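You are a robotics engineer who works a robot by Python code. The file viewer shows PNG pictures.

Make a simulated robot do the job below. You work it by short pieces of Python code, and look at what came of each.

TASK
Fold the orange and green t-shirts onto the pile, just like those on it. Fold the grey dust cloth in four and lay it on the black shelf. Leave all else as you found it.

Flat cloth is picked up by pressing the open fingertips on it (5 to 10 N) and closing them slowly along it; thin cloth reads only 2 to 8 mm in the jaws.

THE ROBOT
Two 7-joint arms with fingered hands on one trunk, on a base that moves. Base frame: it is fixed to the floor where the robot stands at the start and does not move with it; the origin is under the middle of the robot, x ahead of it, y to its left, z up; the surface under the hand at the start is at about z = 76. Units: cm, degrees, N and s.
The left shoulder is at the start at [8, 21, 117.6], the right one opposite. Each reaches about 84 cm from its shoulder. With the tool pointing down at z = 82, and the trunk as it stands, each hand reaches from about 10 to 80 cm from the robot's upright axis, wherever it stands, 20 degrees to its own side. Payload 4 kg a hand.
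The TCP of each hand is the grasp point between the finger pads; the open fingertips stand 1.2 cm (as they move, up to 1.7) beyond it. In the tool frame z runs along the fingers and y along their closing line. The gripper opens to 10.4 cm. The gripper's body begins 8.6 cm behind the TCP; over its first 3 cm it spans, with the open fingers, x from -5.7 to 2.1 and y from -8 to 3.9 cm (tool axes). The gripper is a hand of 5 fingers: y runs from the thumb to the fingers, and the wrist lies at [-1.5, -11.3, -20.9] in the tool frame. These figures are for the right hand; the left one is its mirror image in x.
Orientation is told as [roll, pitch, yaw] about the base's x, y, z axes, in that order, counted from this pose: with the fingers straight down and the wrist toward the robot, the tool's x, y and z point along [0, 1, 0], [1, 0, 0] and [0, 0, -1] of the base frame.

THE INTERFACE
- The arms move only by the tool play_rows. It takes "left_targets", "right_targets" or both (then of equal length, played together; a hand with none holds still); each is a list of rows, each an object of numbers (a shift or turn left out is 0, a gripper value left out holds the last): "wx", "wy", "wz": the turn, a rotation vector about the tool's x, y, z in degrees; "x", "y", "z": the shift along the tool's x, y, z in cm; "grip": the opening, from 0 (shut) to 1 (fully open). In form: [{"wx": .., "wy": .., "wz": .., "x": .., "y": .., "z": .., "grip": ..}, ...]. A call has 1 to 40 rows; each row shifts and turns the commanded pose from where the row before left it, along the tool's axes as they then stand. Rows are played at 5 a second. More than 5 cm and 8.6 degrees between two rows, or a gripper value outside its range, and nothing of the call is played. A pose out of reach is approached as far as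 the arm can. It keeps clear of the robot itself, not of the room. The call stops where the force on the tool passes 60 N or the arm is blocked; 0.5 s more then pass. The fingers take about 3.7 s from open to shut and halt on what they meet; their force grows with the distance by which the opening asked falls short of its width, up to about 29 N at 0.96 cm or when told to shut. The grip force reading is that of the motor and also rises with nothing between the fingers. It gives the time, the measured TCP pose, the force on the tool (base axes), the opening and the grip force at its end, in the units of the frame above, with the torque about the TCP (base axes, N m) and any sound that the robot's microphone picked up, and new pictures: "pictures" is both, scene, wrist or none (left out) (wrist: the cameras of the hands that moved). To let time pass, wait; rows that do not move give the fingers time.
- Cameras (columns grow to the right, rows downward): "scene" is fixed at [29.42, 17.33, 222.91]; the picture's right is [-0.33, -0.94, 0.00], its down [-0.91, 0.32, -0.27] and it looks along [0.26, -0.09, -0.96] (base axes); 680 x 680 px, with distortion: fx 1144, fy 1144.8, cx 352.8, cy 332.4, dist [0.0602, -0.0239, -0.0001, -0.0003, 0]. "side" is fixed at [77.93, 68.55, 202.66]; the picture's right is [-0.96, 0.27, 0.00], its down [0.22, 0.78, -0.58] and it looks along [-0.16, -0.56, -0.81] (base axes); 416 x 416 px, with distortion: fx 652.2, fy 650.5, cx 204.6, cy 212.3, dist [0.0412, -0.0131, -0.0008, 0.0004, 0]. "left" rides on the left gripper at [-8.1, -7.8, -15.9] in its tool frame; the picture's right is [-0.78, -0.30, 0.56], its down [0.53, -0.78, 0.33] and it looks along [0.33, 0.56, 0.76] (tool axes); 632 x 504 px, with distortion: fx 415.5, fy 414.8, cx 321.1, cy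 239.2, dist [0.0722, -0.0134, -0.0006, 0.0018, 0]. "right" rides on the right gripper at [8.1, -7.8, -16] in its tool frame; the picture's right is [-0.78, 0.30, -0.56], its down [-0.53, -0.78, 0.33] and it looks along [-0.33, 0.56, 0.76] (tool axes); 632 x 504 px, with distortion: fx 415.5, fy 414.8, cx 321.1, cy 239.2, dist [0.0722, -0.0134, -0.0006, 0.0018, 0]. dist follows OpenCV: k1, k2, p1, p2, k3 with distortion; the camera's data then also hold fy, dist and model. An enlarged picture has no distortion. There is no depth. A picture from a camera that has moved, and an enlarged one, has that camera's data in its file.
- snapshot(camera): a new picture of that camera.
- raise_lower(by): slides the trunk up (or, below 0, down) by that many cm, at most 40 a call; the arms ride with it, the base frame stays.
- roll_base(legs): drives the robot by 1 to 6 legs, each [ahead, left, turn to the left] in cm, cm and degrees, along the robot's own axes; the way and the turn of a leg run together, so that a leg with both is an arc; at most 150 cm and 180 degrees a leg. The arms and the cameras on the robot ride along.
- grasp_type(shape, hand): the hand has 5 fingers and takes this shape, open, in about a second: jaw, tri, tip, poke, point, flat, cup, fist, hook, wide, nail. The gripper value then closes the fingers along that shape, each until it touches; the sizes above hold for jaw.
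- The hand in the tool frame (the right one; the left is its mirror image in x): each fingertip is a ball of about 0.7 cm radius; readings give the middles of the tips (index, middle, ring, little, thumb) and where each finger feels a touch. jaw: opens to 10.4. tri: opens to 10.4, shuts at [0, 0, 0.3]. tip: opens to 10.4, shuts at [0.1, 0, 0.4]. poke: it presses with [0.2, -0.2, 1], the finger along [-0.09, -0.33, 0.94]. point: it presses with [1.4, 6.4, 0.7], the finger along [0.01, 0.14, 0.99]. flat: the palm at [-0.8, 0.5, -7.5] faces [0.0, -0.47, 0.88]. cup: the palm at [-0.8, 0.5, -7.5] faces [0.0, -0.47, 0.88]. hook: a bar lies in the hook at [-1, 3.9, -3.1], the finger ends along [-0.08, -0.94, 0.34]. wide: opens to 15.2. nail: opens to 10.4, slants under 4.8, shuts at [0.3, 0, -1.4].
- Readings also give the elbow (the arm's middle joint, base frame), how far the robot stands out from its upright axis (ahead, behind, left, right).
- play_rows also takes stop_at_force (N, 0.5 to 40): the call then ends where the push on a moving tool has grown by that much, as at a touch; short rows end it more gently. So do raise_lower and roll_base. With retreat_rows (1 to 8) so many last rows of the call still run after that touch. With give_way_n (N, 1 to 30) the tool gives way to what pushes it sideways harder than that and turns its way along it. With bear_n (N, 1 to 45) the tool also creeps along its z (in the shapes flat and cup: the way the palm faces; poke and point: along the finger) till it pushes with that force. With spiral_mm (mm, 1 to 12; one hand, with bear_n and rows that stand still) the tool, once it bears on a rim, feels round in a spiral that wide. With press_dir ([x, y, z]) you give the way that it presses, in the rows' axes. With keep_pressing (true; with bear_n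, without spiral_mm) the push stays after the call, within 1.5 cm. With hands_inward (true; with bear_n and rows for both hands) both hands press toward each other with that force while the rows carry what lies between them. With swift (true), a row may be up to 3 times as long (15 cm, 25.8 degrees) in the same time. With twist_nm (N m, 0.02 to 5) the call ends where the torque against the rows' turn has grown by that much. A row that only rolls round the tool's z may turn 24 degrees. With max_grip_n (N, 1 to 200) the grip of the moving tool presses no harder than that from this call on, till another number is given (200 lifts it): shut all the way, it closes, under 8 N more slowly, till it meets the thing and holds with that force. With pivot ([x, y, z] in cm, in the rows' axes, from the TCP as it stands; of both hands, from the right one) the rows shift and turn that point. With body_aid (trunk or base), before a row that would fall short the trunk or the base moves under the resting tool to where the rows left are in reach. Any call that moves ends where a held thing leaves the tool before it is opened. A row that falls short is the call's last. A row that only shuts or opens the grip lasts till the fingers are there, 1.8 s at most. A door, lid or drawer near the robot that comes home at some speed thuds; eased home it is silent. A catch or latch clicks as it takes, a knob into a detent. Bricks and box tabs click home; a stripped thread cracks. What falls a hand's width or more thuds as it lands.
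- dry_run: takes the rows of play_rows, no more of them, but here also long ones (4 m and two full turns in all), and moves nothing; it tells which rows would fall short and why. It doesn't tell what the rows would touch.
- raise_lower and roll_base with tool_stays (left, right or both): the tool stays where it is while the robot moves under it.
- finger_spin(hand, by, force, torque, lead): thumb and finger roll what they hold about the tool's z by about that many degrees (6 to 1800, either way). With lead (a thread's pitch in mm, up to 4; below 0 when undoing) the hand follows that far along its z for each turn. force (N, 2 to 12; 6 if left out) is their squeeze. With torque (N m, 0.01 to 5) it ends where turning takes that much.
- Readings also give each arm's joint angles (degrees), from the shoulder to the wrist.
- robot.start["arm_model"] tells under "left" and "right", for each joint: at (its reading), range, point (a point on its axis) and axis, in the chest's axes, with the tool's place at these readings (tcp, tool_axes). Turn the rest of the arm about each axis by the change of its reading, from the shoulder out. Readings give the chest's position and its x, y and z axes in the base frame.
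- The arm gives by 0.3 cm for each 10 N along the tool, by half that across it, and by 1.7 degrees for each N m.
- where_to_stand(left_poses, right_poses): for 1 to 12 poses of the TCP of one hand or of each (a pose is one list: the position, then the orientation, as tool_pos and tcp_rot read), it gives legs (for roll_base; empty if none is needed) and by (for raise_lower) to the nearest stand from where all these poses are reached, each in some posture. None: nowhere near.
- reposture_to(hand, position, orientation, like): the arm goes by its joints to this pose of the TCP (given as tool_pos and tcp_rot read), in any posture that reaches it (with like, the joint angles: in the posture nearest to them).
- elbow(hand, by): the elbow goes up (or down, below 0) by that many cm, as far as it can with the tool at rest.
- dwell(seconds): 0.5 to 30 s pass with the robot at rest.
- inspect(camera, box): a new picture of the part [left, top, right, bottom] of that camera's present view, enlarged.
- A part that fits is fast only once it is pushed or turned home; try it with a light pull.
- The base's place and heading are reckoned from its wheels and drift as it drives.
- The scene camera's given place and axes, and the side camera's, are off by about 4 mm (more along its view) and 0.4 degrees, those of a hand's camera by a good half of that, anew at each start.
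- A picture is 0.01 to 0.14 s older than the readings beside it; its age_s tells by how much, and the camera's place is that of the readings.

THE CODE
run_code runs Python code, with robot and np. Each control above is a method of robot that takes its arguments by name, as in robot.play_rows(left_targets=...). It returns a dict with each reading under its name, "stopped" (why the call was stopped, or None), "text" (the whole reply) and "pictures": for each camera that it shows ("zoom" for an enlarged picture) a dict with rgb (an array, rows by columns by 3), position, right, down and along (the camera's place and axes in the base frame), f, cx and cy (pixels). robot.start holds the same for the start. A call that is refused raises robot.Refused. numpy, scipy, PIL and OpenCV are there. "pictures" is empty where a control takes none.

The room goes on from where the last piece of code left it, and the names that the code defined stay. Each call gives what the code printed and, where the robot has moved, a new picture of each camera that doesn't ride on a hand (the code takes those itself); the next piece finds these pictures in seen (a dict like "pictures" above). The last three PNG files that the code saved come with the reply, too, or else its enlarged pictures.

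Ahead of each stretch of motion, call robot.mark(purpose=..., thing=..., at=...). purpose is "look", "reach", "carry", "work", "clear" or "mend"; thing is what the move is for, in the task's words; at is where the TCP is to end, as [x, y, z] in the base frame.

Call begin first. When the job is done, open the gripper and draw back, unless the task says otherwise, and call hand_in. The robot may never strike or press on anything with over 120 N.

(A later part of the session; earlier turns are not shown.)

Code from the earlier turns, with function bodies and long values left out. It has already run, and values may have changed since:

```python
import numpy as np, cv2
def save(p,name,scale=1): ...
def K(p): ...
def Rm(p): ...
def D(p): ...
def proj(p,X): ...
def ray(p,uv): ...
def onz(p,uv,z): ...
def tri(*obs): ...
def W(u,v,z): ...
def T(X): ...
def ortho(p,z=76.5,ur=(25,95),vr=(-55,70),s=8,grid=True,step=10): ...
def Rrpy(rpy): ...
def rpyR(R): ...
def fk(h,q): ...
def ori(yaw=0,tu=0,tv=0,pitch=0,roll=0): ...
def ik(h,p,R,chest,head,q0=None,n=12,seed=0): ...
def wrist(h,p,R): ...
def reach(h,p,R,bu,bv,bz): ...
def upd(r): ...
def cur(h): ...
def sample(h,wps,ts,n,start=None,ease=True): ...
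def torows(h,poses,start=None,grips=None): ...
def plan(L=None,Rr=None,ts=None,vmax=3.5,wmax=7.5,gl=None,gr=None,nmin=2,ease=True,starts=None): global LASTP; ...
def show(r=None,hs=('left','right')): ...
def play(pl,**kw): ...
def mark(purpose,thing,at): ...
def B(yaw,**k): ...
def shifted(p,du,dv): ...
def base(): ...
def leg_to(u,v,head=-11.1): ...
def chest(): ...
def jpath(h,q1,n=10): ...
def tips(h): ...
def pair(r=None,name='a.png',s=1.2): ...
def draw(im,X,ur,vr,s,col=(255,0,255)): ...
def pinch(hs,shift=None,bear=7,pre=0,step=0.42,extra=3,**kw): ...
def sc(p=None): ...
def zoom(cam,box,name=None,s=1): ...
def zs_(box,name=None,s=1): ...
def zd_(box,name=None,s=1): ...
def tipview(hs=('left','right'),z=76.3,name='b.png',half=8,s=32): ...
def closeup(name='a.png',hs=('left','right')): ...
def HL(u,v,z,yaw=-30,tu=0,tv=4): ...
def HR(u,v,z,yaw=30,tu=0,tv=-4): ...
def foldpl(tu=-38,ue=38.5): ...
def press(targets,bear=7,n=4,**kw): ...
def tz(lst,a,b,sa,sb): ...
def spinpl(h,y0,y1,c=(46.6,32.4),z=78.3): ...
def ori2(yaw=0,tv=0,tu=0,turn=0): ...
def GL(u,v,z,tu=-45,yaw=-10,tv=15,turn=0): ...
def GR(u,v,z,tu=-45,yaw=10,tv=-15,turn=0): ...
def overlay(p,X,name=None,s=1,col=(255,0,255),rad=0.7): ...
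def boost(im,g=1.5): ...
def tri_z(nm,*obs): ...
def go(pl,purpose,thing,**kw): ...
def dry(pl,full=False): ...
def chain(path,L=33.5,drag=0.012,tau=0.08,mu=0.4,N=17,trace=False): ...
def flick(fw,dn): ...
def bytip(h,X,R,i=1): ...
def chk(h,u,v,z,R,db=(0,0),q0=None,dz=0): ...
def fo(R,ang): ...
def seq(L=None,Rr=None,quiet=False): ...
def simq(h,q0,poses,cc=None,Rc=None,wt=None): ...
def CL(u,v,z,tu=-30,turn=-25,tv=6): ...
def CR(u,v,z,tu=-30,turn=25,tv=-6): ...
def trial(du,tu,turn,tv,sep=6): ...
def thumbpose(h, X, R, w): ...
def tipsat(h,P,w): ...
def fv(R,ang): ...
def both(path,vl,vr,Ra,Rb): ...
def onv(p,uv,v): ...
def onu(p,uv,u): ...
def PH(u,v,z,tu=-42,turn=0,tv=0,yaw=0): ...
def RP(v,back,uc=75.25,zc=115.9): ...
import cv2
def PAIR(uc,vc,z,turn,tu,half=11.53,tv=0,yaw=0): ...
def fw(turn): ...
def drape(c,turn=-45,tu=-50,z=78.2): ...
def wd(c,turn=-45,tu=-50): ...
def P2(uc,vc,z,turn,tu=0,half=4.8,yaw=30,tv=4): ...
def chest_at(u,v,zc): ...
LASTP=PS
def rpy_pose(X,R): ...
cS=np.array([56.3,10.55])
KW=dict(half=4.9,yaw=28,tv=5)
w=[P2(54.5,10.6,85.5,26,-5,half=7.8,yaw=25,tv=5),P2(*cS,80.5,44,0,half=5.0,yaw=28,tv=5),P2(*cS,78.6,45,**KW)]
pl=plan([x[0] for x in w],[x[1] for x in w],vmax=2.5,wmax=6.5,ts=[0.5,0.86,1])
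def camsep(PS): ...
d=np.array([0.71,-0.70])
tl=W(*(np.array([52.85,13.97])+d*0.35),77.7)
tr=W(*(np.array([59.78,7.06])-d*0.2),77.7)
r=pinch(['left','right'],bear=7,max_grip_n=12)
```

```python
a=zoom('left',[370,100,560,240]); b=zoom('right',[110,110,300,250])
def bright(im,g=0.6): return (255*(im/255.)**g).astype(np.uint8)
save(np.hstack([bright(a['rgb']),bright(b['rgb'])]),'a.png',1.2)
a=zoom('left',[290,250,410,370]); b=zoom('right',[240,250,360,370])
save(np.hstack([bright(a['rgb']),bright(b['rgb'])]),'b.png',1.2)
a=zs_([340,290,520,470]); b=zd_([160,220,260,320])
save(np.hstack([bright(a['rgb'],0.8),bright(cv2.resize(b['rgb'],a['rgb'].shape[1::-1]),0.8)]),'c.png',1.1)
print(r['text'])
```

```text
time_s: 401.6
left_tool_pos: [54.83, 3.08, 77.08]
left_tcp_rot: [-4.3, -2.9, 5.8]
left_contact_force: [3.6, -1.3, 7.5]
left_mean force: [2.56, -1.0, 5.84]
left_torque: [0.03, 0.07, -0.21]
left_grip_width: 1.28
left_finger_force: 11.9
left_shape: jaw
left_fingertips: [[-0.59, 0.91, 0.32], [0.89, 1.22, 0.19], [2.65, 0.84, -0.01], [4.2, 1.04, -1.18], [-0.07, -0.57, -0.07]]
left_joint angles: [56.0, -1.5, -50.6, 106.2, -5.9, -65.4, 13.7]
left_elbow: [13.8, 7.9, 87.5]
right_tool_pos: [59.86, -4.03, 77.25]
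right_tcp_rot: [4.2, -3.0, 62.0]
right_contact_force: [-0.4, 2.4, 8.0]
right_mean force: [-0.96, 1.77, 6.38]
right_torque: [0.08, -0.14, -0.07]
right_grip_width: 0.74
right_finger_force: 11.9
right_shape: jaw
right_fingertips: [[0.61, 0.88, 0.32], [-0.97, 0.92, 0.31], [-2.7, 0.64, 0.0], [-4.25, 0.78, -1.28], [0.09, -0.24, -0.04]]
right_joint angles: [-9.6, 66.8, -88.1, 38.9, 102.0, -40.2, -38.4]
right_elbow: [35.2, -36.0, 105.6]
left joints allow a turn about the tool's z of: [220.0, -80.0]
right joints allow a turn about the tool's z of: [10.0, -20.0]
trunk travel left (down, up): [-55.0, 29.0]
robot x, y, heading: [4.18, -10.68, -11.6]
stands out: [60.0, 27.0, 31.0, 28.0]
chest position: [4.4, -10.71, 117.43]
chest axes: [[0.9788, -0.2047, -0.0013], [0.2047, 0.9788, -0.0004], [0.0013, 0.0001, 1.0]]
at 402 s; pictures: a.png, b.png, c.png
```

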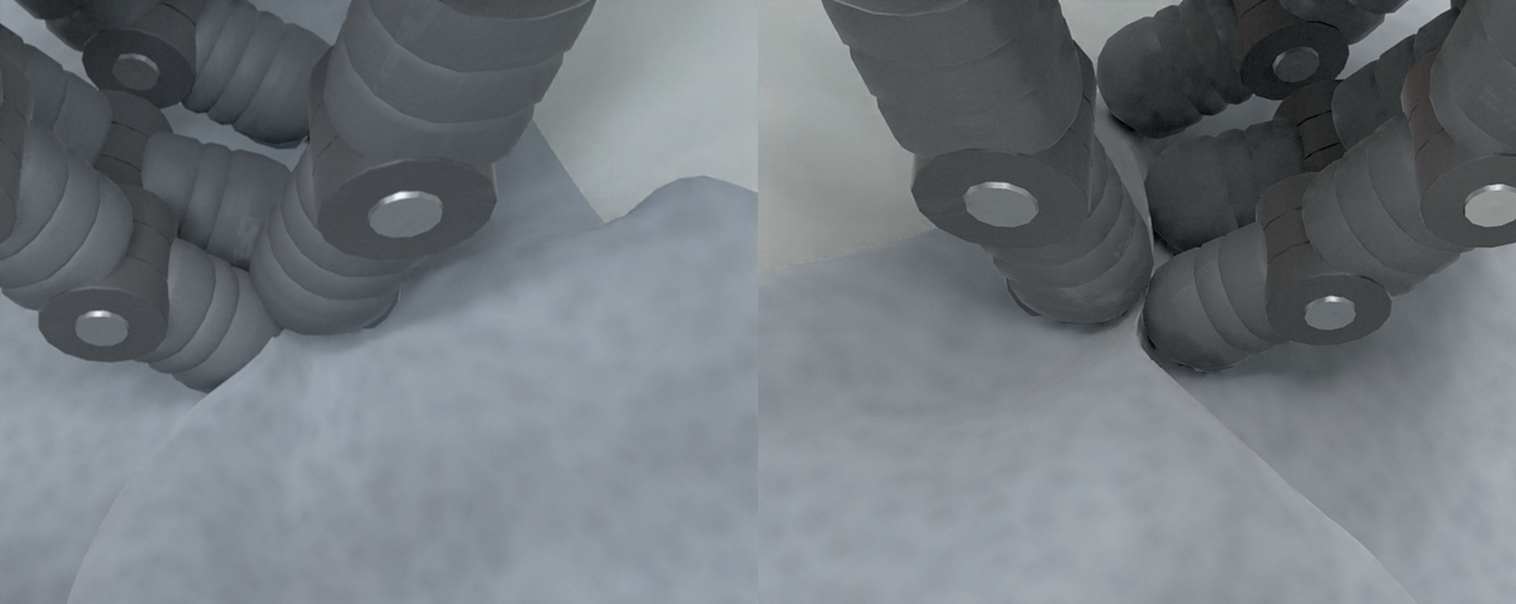

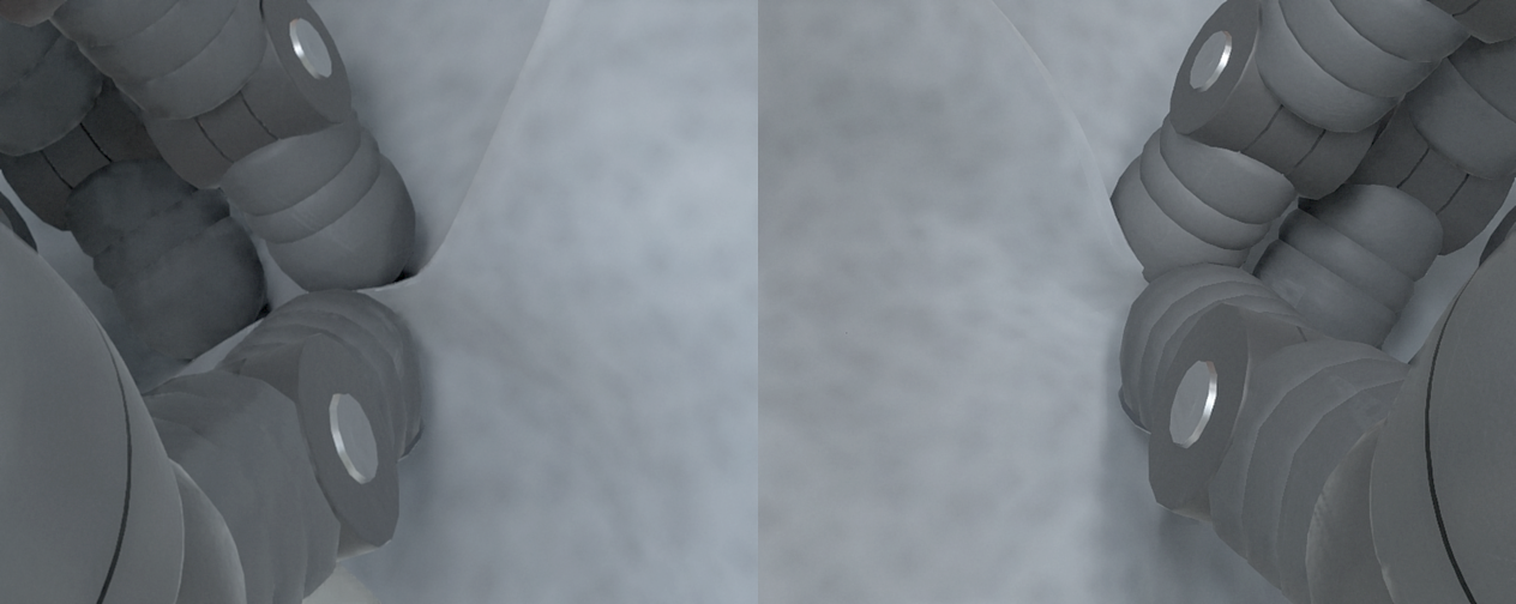

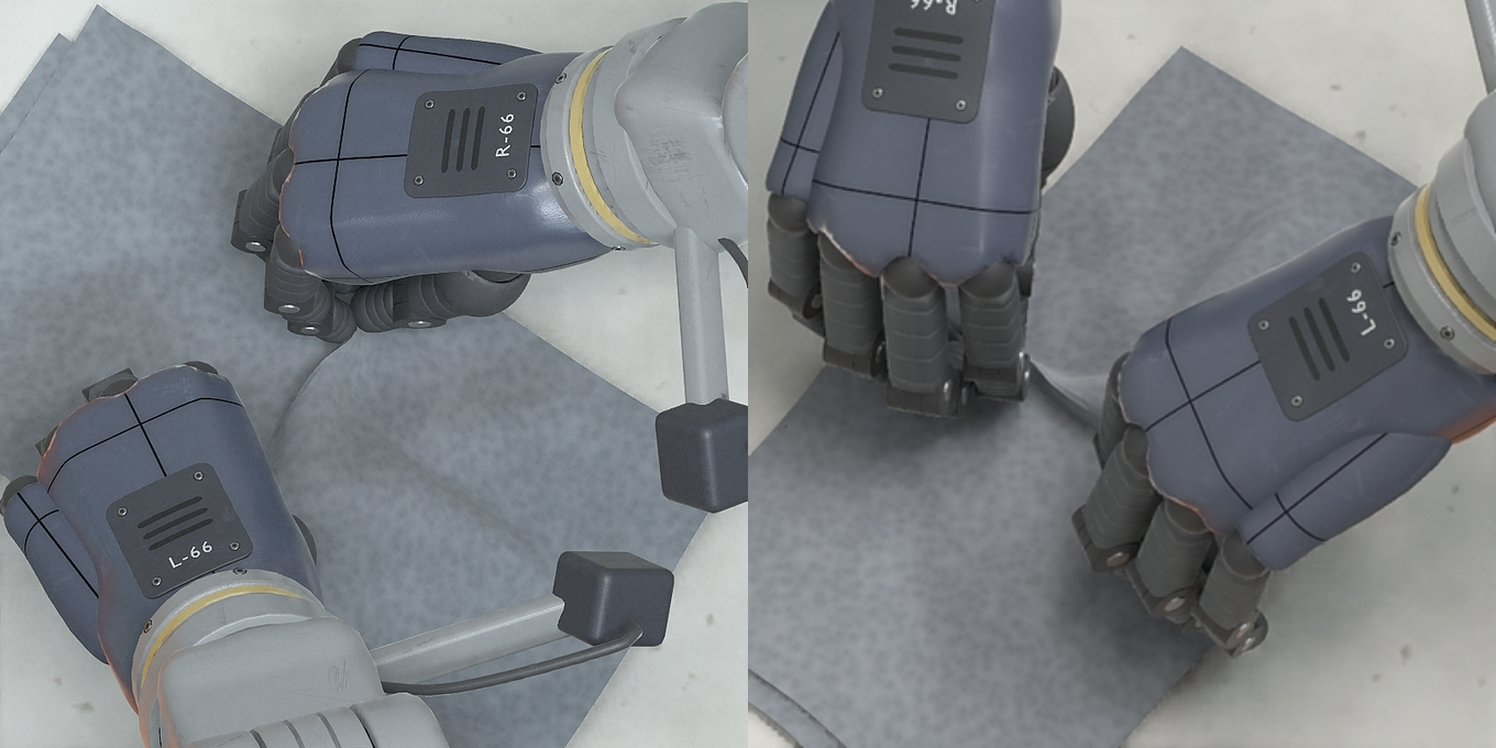

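```python
cS=(T(cur('left')[0])[:2]+T(cur('right')[0])[:2])/2; print(cS)
KW=dict(half=4.65,yaw=28,tv=5)
w=[P2(*cS,79.5,45,half=4.45,yaw=28,tv=5),P2(*cS,84,45,**KW)]
pl=plan([x[0] for x in w],[x[1] for x in w],vmax=1.2,wmax=6)
print(camsep(LASTP))
r=go(pl,'work','grey dust cloth')
pair(name='a.png')
a=zs_([300,270,540,510]); b=zd_([140,210,280,350])
save(np.hstack([bright(a['rgb'],0.8),bright(cv2.resize(b['rgb'],a['rgb'].shape[1::-1]),0.8)]),'c.png',1.1)
```

```text
[56.36 10.57]
4.6957445086079765
8 rows: every row is in reach
stopped: None t 403.7
left uvz [53.07 13.9  83.55] y [0.96 0.29 0.03] z [ 0.06 -0.07 -1.  ] F [1.4, -2.5, -1.0] w 0.9 gf 12.2 elb [15. 15. 88.] q [ 53.   8. -51. 114.  -1. -81.  19.]
right uvz [59.79  7.1  83.57] y [0.29 0.96 0.03] z [-0.07  0.06 -1.  ] F [-2.3, 1.9, -0.1] w 0.77 gf 12.5 elb [ 43. -30. 109.] q [ -6.  74. -90.  47. 101. -45. -30.]
at 404 s; pictures: scene, side, a.png, c.png
```

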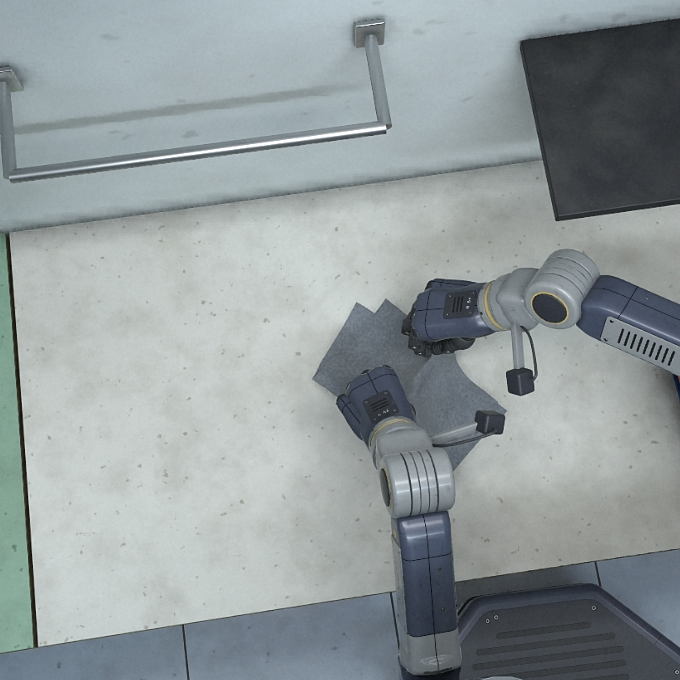

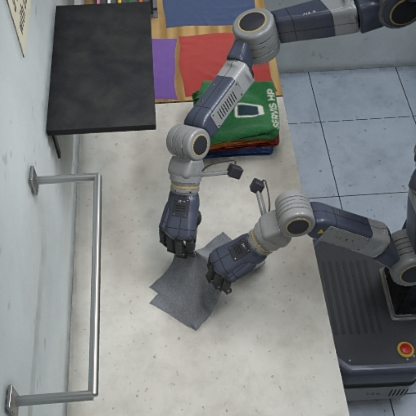

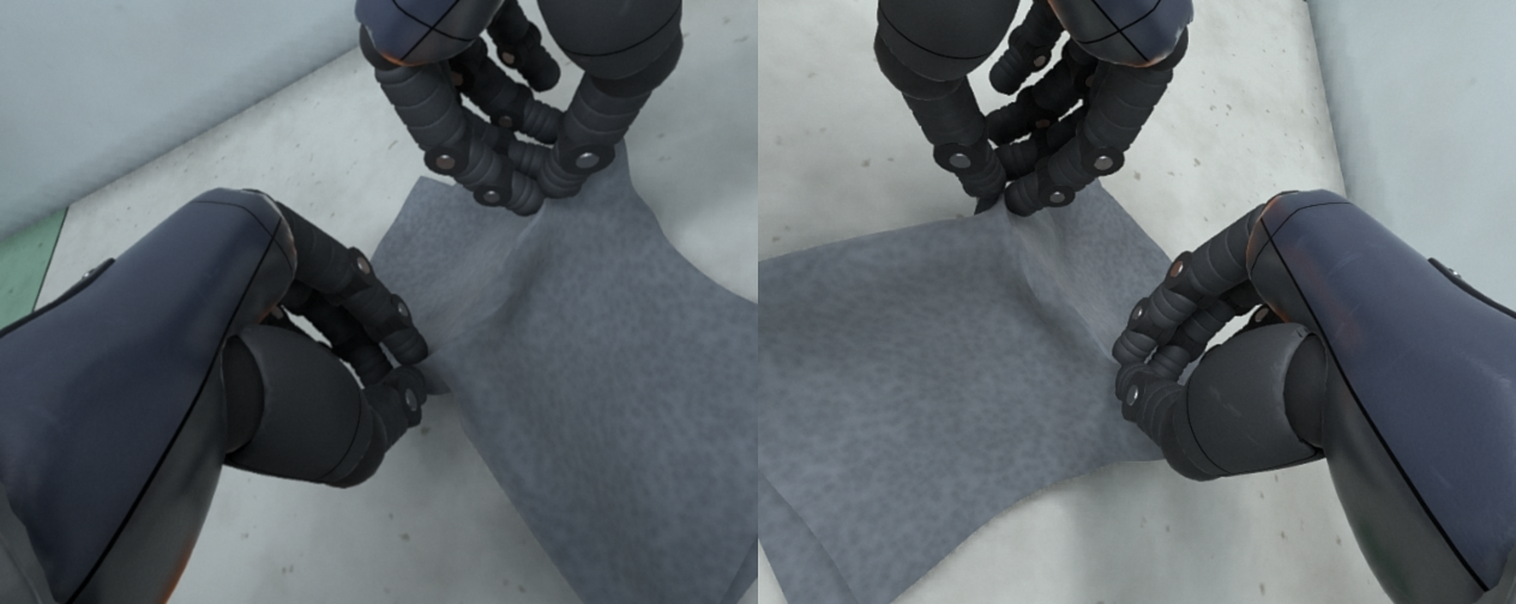

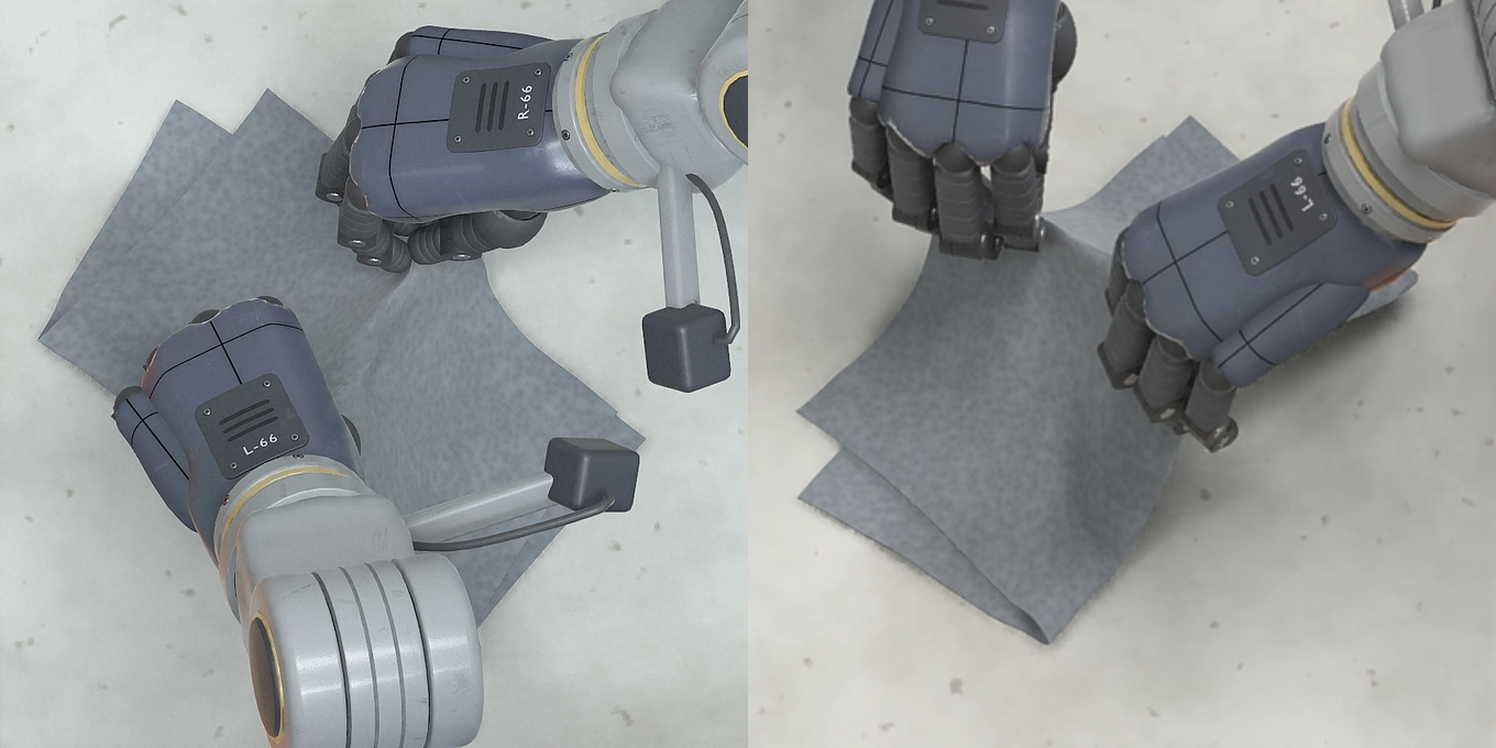

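```python
ps=zs_([270,260,550,540]); pd=zd_([120,200,290,370])
ur,vr=(38,76),(-8,28)
ims=[bright(ortho(p,76.3,ur,vr,20,step=2),0.85) for p in (ps,pd)]
save(np.hstack(ims),'a.png')
a=zoom('left',[300,60,632,400]); b=zoom('right',[0,160,400,504])
save(bright(a['rgb']),'b.png',1.3); save(bright(b['rgb']),'c.png',1.3)
print(r['text'][:1200])
```

```text
time_s: 403.7
left_tool_pos: [54.75, 3.42, 83.55]
left_tcp_rot: [-4.8, -2.0, 5.9]
left_contact_force: [1.4, -2.5, -1.0]
left_torque: [0.08, -0.07, -0.07]
left_grip_width: 0.9
left_finger_force: 12.2
left_shape: jaw
left_fingertips: [[-0.62, 1.11, 0.32], [1.01, 0.85, 0.28], [2.71, 0.69, 0.04], [4.29, 0.93, -1.16], [-0.13, -0.31, 0.06]]
left_joint angles: [52.7, 8.3, -50.7, 114.2, -1.0, -80.8, 19.1]
left_elbow: [17.7, 11.39, 87.6]
right_tool_pos: [60.04, -4.54, 83.57]
right_tcp_rot: [4.8, -1.9, 61.8]
right_contact_force: [-2.3, 1.9, -0.1]
right_torque: [0.14, -0.14, -0.06]
right_grip_width: 0.77
right_finger_force: 12.5
right_shape: jaw
right_fingertips: [[0.61, 0.88, 0.32], [-1.0, 0.75, 0.25], [-2.69, 0.58, 0.04], [-4.25, 0.78, -1.28], [0.06, -0.12, -0.13]]
right_joint angles: [-5.9, 74.1, -89.8, 46.8, 100.8, -45.4, -29.6]
right_elbow: [36.3, -37.9, 109.2]
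left joints allow a turn about the tool's z of: [220.0, -60.0]
right joints allow a turn about the tool's z of: [120.0, -30.0]
trunk travel left (down, up): [-55.0, 29.0]
robot x, y, heading: [4.18, -10.68, -11.6]
stands out: [61.0, 27.0, 31.0, 28.0]
chest position: [4.56, -10.7, 117.45]
chest axes: [[0.9788, -0.2047, -0.0027], [0
at 404 s; pictures: a.png, b.png, c.png
```

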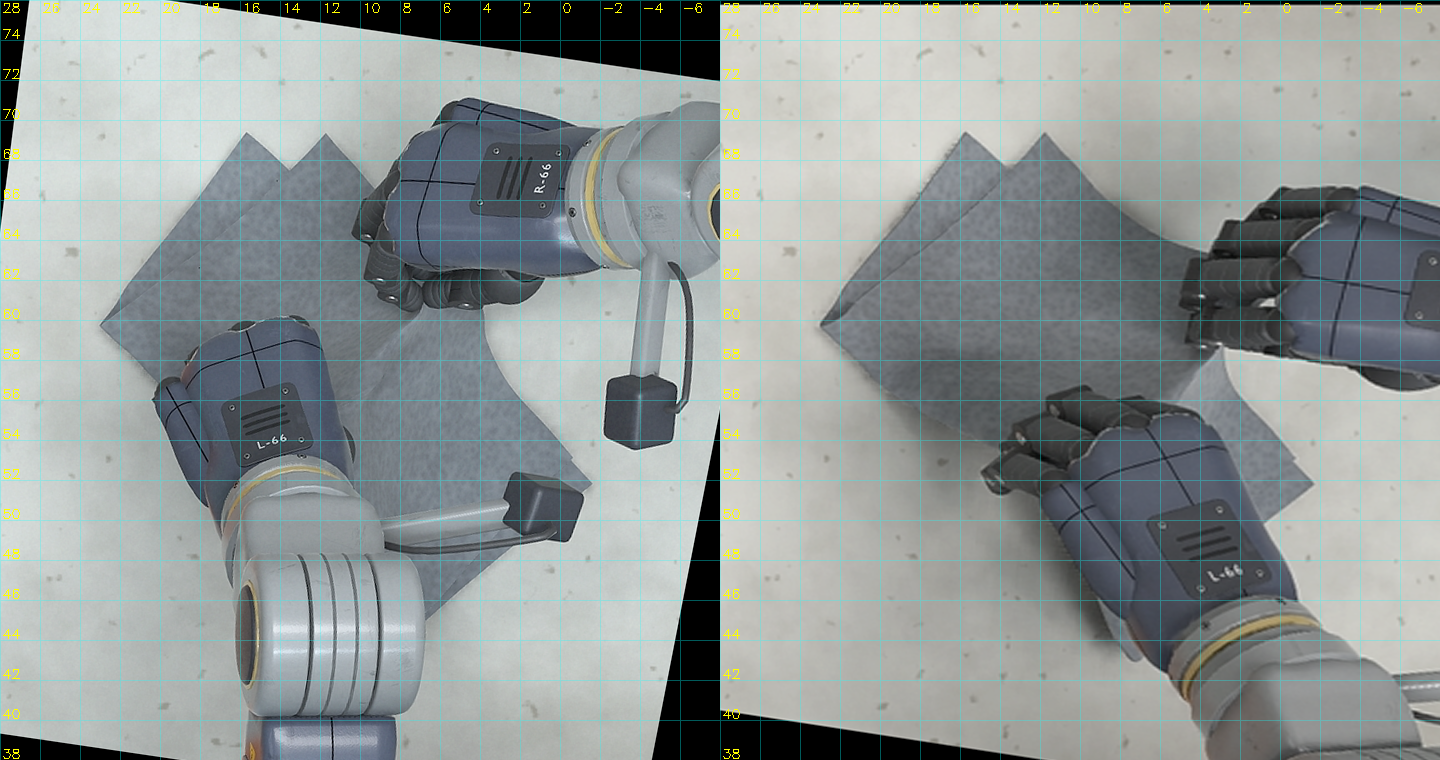

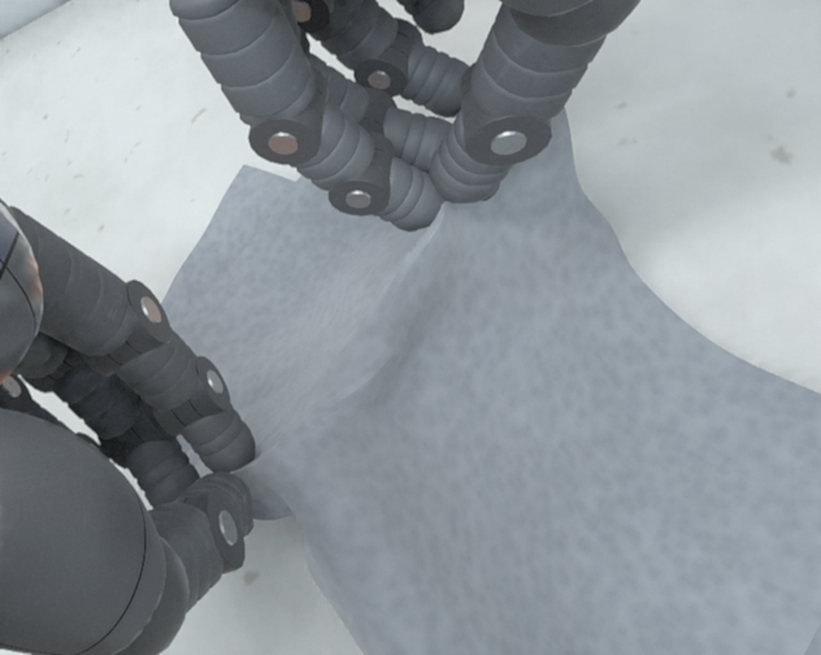

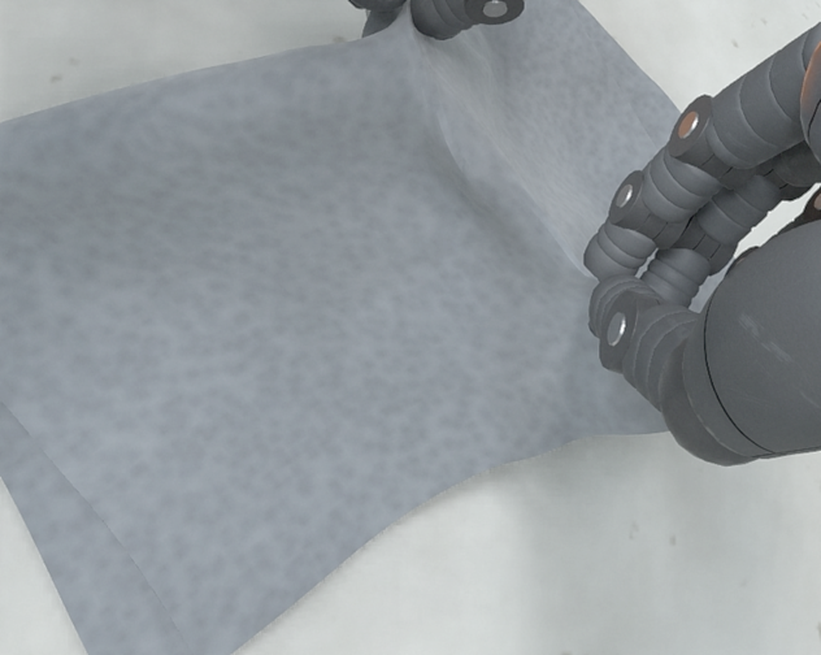

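```python
w=[P2(*cS,79.6,45,half=4.7,yaw=28,tv=5)]
pl=plan([x[0] for x in w],[x[1] for x in w],vmax=1.2,wmax=6)
r=go(pl,'mend','grey dust cloth')
pair(name='b.png')
def look2(name='a.png',ur=(38,76),vr=(-8,28),z=76.3):
    ps=zs_([270,260,550,540]); pd=zd_([120,200,290,370])
    save(np.hstack([bright(ortho(p,z,ur,vr,20,step=2),0.85) for p in (ps,pd)]),name)
look2()
```

```text
4 rows: every row is in reach
stopped: None t 404.9
left uvz [53.05 13.94 79.57] y [0.95 0.3  0.04] z [ 0.06 -0.06 -1.  ] F [0.0, -1.1, 1.5] w 0.88 gf 11.8 elb [13. 12. 87.] q [ 54.   2. -50. 110.  -5. -72.  16.]
right uvz [59.62  7.22 79.57] y [0.29 0.96 0.03] z [-0.06  0.05 -1.  ] F [-1.4, 1.9, 0.7] w 0.77 gf 11.7 elb [ 42. -29. 107.] q [ -8.  69. -89.  42. 100. -43. -34.]
at 405 s; pictures: scene, side, b.png, a.png
```

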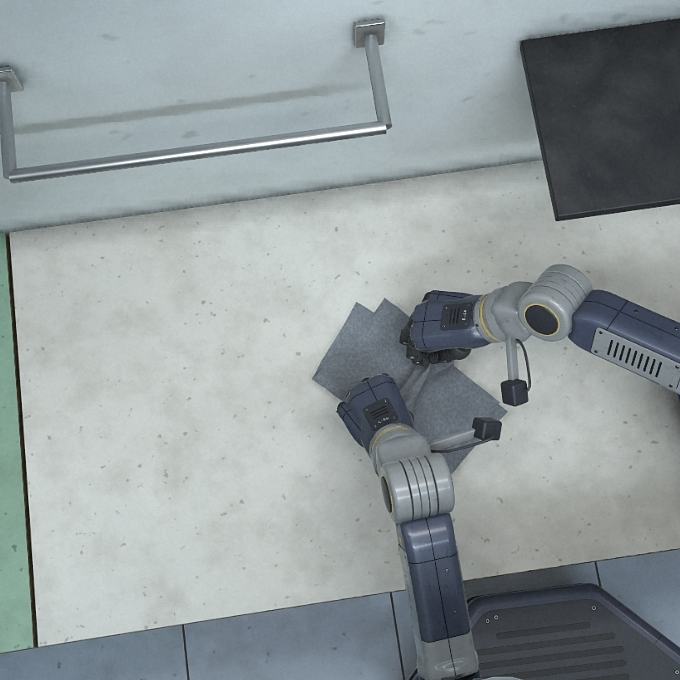

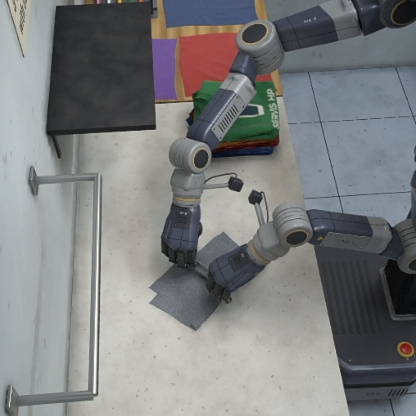

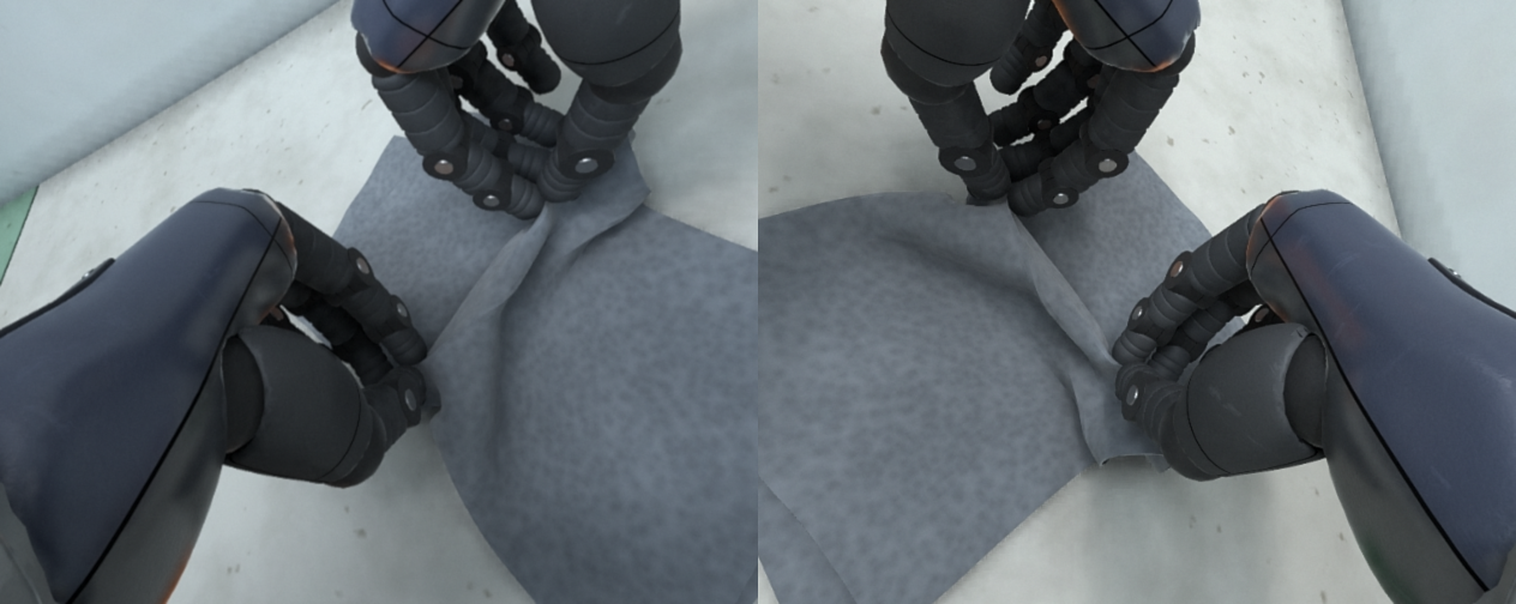

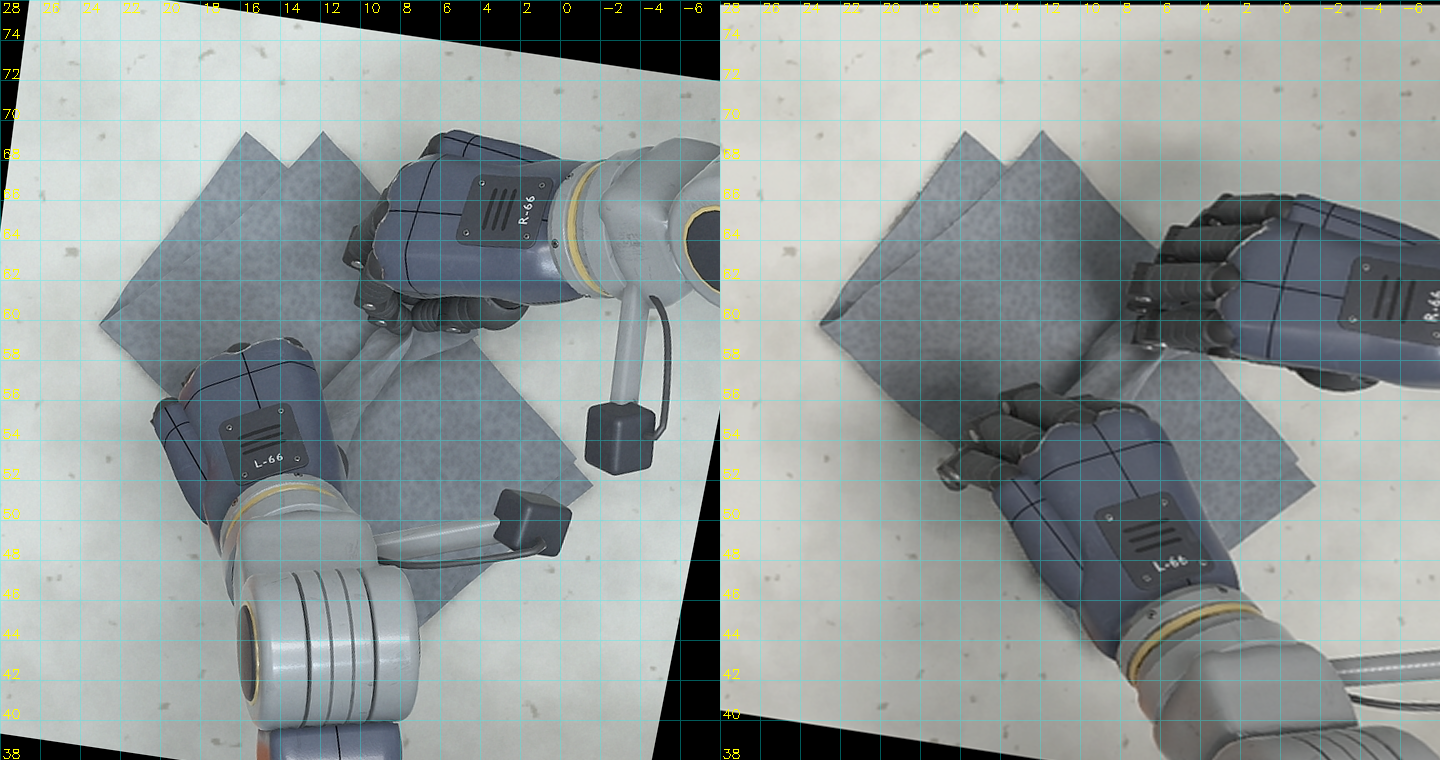

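```python
def segd(a,b,c,d):
    P=a+(b-a)*np.linspace(0,1,12)[:,None]; Q=c+(d-c)*np.linspace(0,1,12)[:,None]
    return np.linalg.norm(P[:,None]-Q[None],axis=2).min()
def caps(h,p,R):
    m=np.array([-1,1,1]) if h=='left' else np.ones(3)
    P=lambda x:p+R@(np.array(x,float)*m)
    return [(P([8.6,-8.6,-17.1]),P([8.6,-8.6,-17.1]),2.1),(P([8.1,-8.6,-17]),P([-1,-10,-19]),0.8),(P([-1.5,-11.3,-20.9]),P([-1.5,-6,-13]),4.0),(P([-1.7,-5,-12]),P([-1.7,1,-8]),4.0),(P([-1,3,-6]),P([-1,2,0]),2.4),(P([0,-5,-7]),P([0,-2,0]),1.5)]
def clear2(PS):
    return min(min(segd(a,b,c,d)-r-s for a,b,r in caps('left',*L) for c,d,s in caps('right',*R_)) for L,R_ in zip(PS['left'],PS['right']))
print('now',clear2({'left':[cur('left')],'right':[cur('right')]}))
RL=ori2(0,0,-12,5); RR=ori2(0,0,-12,40)
```

```text
now 0.8786967098772545
at 405 s; pictures: none, as the robot has not moved
```

```python
RL=ori2(0,0,-12,0); RR=ori2(0,0,-12,45)
Lt=thumbpose('left',(67.5,15.8,78.0),RL,2.8); Rt=thumbpose('right',(53.45,1.8,78.0),RR,2.8)
print(T(Lt[0]),T(Rt[0]),tipsat('left',Lt,2.8),tipsat('right',Rt,2.8))
L0=cur('left'); R0_=cur('right')
wl=[(L0[0]+np.array([0,0,0.3]),L0[1]),(W(52.6,15.0,82.5),L0[1]),(W(57,19.5,83.5),ori2(0,2,-5,8)),(W(66,19,82),ori2(0,0,-10,2)),Lt]
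wr=[(R0_[0]+np.array([0,0,0.3]),R0_[1]),(W(60,6.2,82.5),R0_[1]),(W(58.5,3.0,83),ori2(0,-2,-5,62)),(W(55.8,2.6,80.5),ori2(0,0,-10,50)),Rt]
pl=plan(wl,wr,ts=[0.2,0.36,0.56,0.8,1],vmax=2.2,wmax=6,gl=0.27,gr=0.27)
print([round(clear2({'left':[a],'right':[b]}),1) for a,b in zip(LASTP['left'],LASTP['right'])])
r=dry(pl)
```

```text
[69.6 15.8 78.7] [54.93  3.28 78.7 ] [[71.74 15.2  78.75]
 [71.74 16.9  78.75]
 [67.5  15.8  78.  ]] [[56.02  5.22 78.75]
 [57.22  4.02 78.75]
 [53.45  1.8  78.  ]]
[np.float64(0.9), np.float64(0.9), np.float64(0.9), np.float64(0.9), np.float64(0.9), np.float64(0.9), np.float64(1.2), np.float64(1.9), np.float64(2.7), np.float64(3.6), np.float64(5.0), np.float64(6.8), np.float64(8.1), np.float64(8.6), np.float64(8.7), np.float64(7.7), np.float64(7.0), np.float64(6.5), np.float64(6.1), np.float64(5.5), np.float64(4.9), np.float64(4.2), np.float64(3.6), np.float64(3.0)]
24 rows: every row is in reach
at 405 s; pictures: scene, side
```

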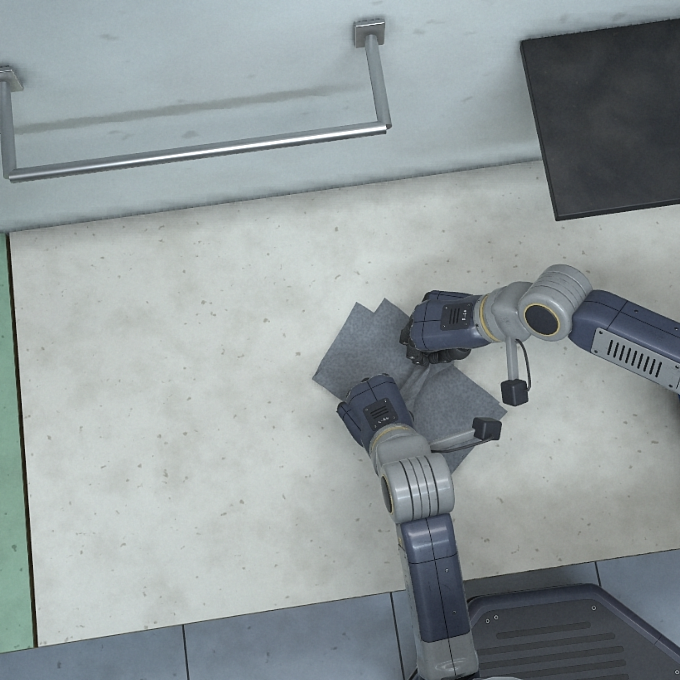

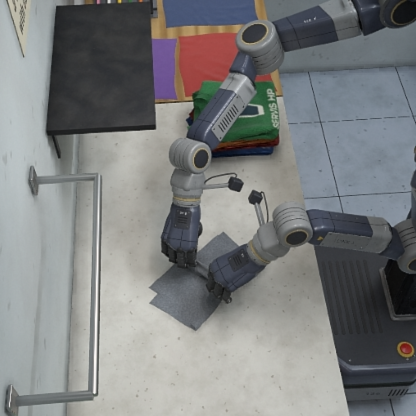

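```python
RL=ori2(0,0,-12,-5); RR=ori2(0,0,-20,28)
Lt=thumbpose('left',(67.5,15.8,78.0),RL,2.8); Rt=thumbpose('right',(53.45,1.8,78.0),RR,2.8)
print(tipsat('right',Rt,2.8))
wl=[(L0[0]+np.array([0,0,0.3]),L0[1]),(W(52.6,15.0,82.5),L0[1]),(W(57,19,83.5),ori2(0,2,-5,6)),(W(66,18,82),ori2(0,0,-10,-2)),Lt]
wr=[(R0_[0]+np.array([0,0,0.3]),R0_[1]),(W(60,6.2,82.5),R0_[1]),(W(58.5,3.0,83),ori2(0,-2,-5,62)),(W(56,2.4,81.0),ori2(0,0,-15,42)),Rt]
pl=plan(wl,wr,ts=[0.2,0.36,0.56,0.8,1],vmax=2.2,wmax=6,gl=0.27,gr=0.27)
cl=[round(float(clear2({'left':[a],'right':[b]})),1) for a,b in zip(LASTP['left'],LASTP['right'])]; print(cl)
assert min(cl)>0.7
r=go(pl,'mend','grey dust cloth')
pair(name='b.png'); look2(); tipview(name='c.png')
```

```text
[[56.78  4.25 79.33]
 [57.58  2.75 79.33]
 [53.45  1.8  78.  ]]
[0.9, 0.9, 0.9, 0.9, 0.9, 0.9, 1.2, 1.9, 2.7, 3.6, 5.0, 6.7, 7.9, 8.4, 8.8, 7.8, 7.1, 6.7, 6.3, 6.0, 5.6, 5.2, 4.8, 4.5]
24 rows: every row is in reach
stopped: None t 411.2
left uvz [69.56 15.52 78.74] y [ 0.98 -0.09  0.2 ] z [ 0.2  -0.02 -0.98] F [0.1, 1.7, -1.6] w 2.77 gf 0.0 elb [25. 22. 91.] q [ 41.  32. -47.  75.  22. -48.   0.]
right uvz [55.19  2.66 79.  ] y [0.83 0.44 0.35] z [ 0.31  0.16 -0.94] F [2.0, 0.1, 0.8] w 2.77 gf 0.0 elb [ 35. -37.  97.] q [ 10.  46. -93.  84.  -7. -53.  72.]
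at 411 s; pictures: scene, side, b.png, a.png, c.png
```

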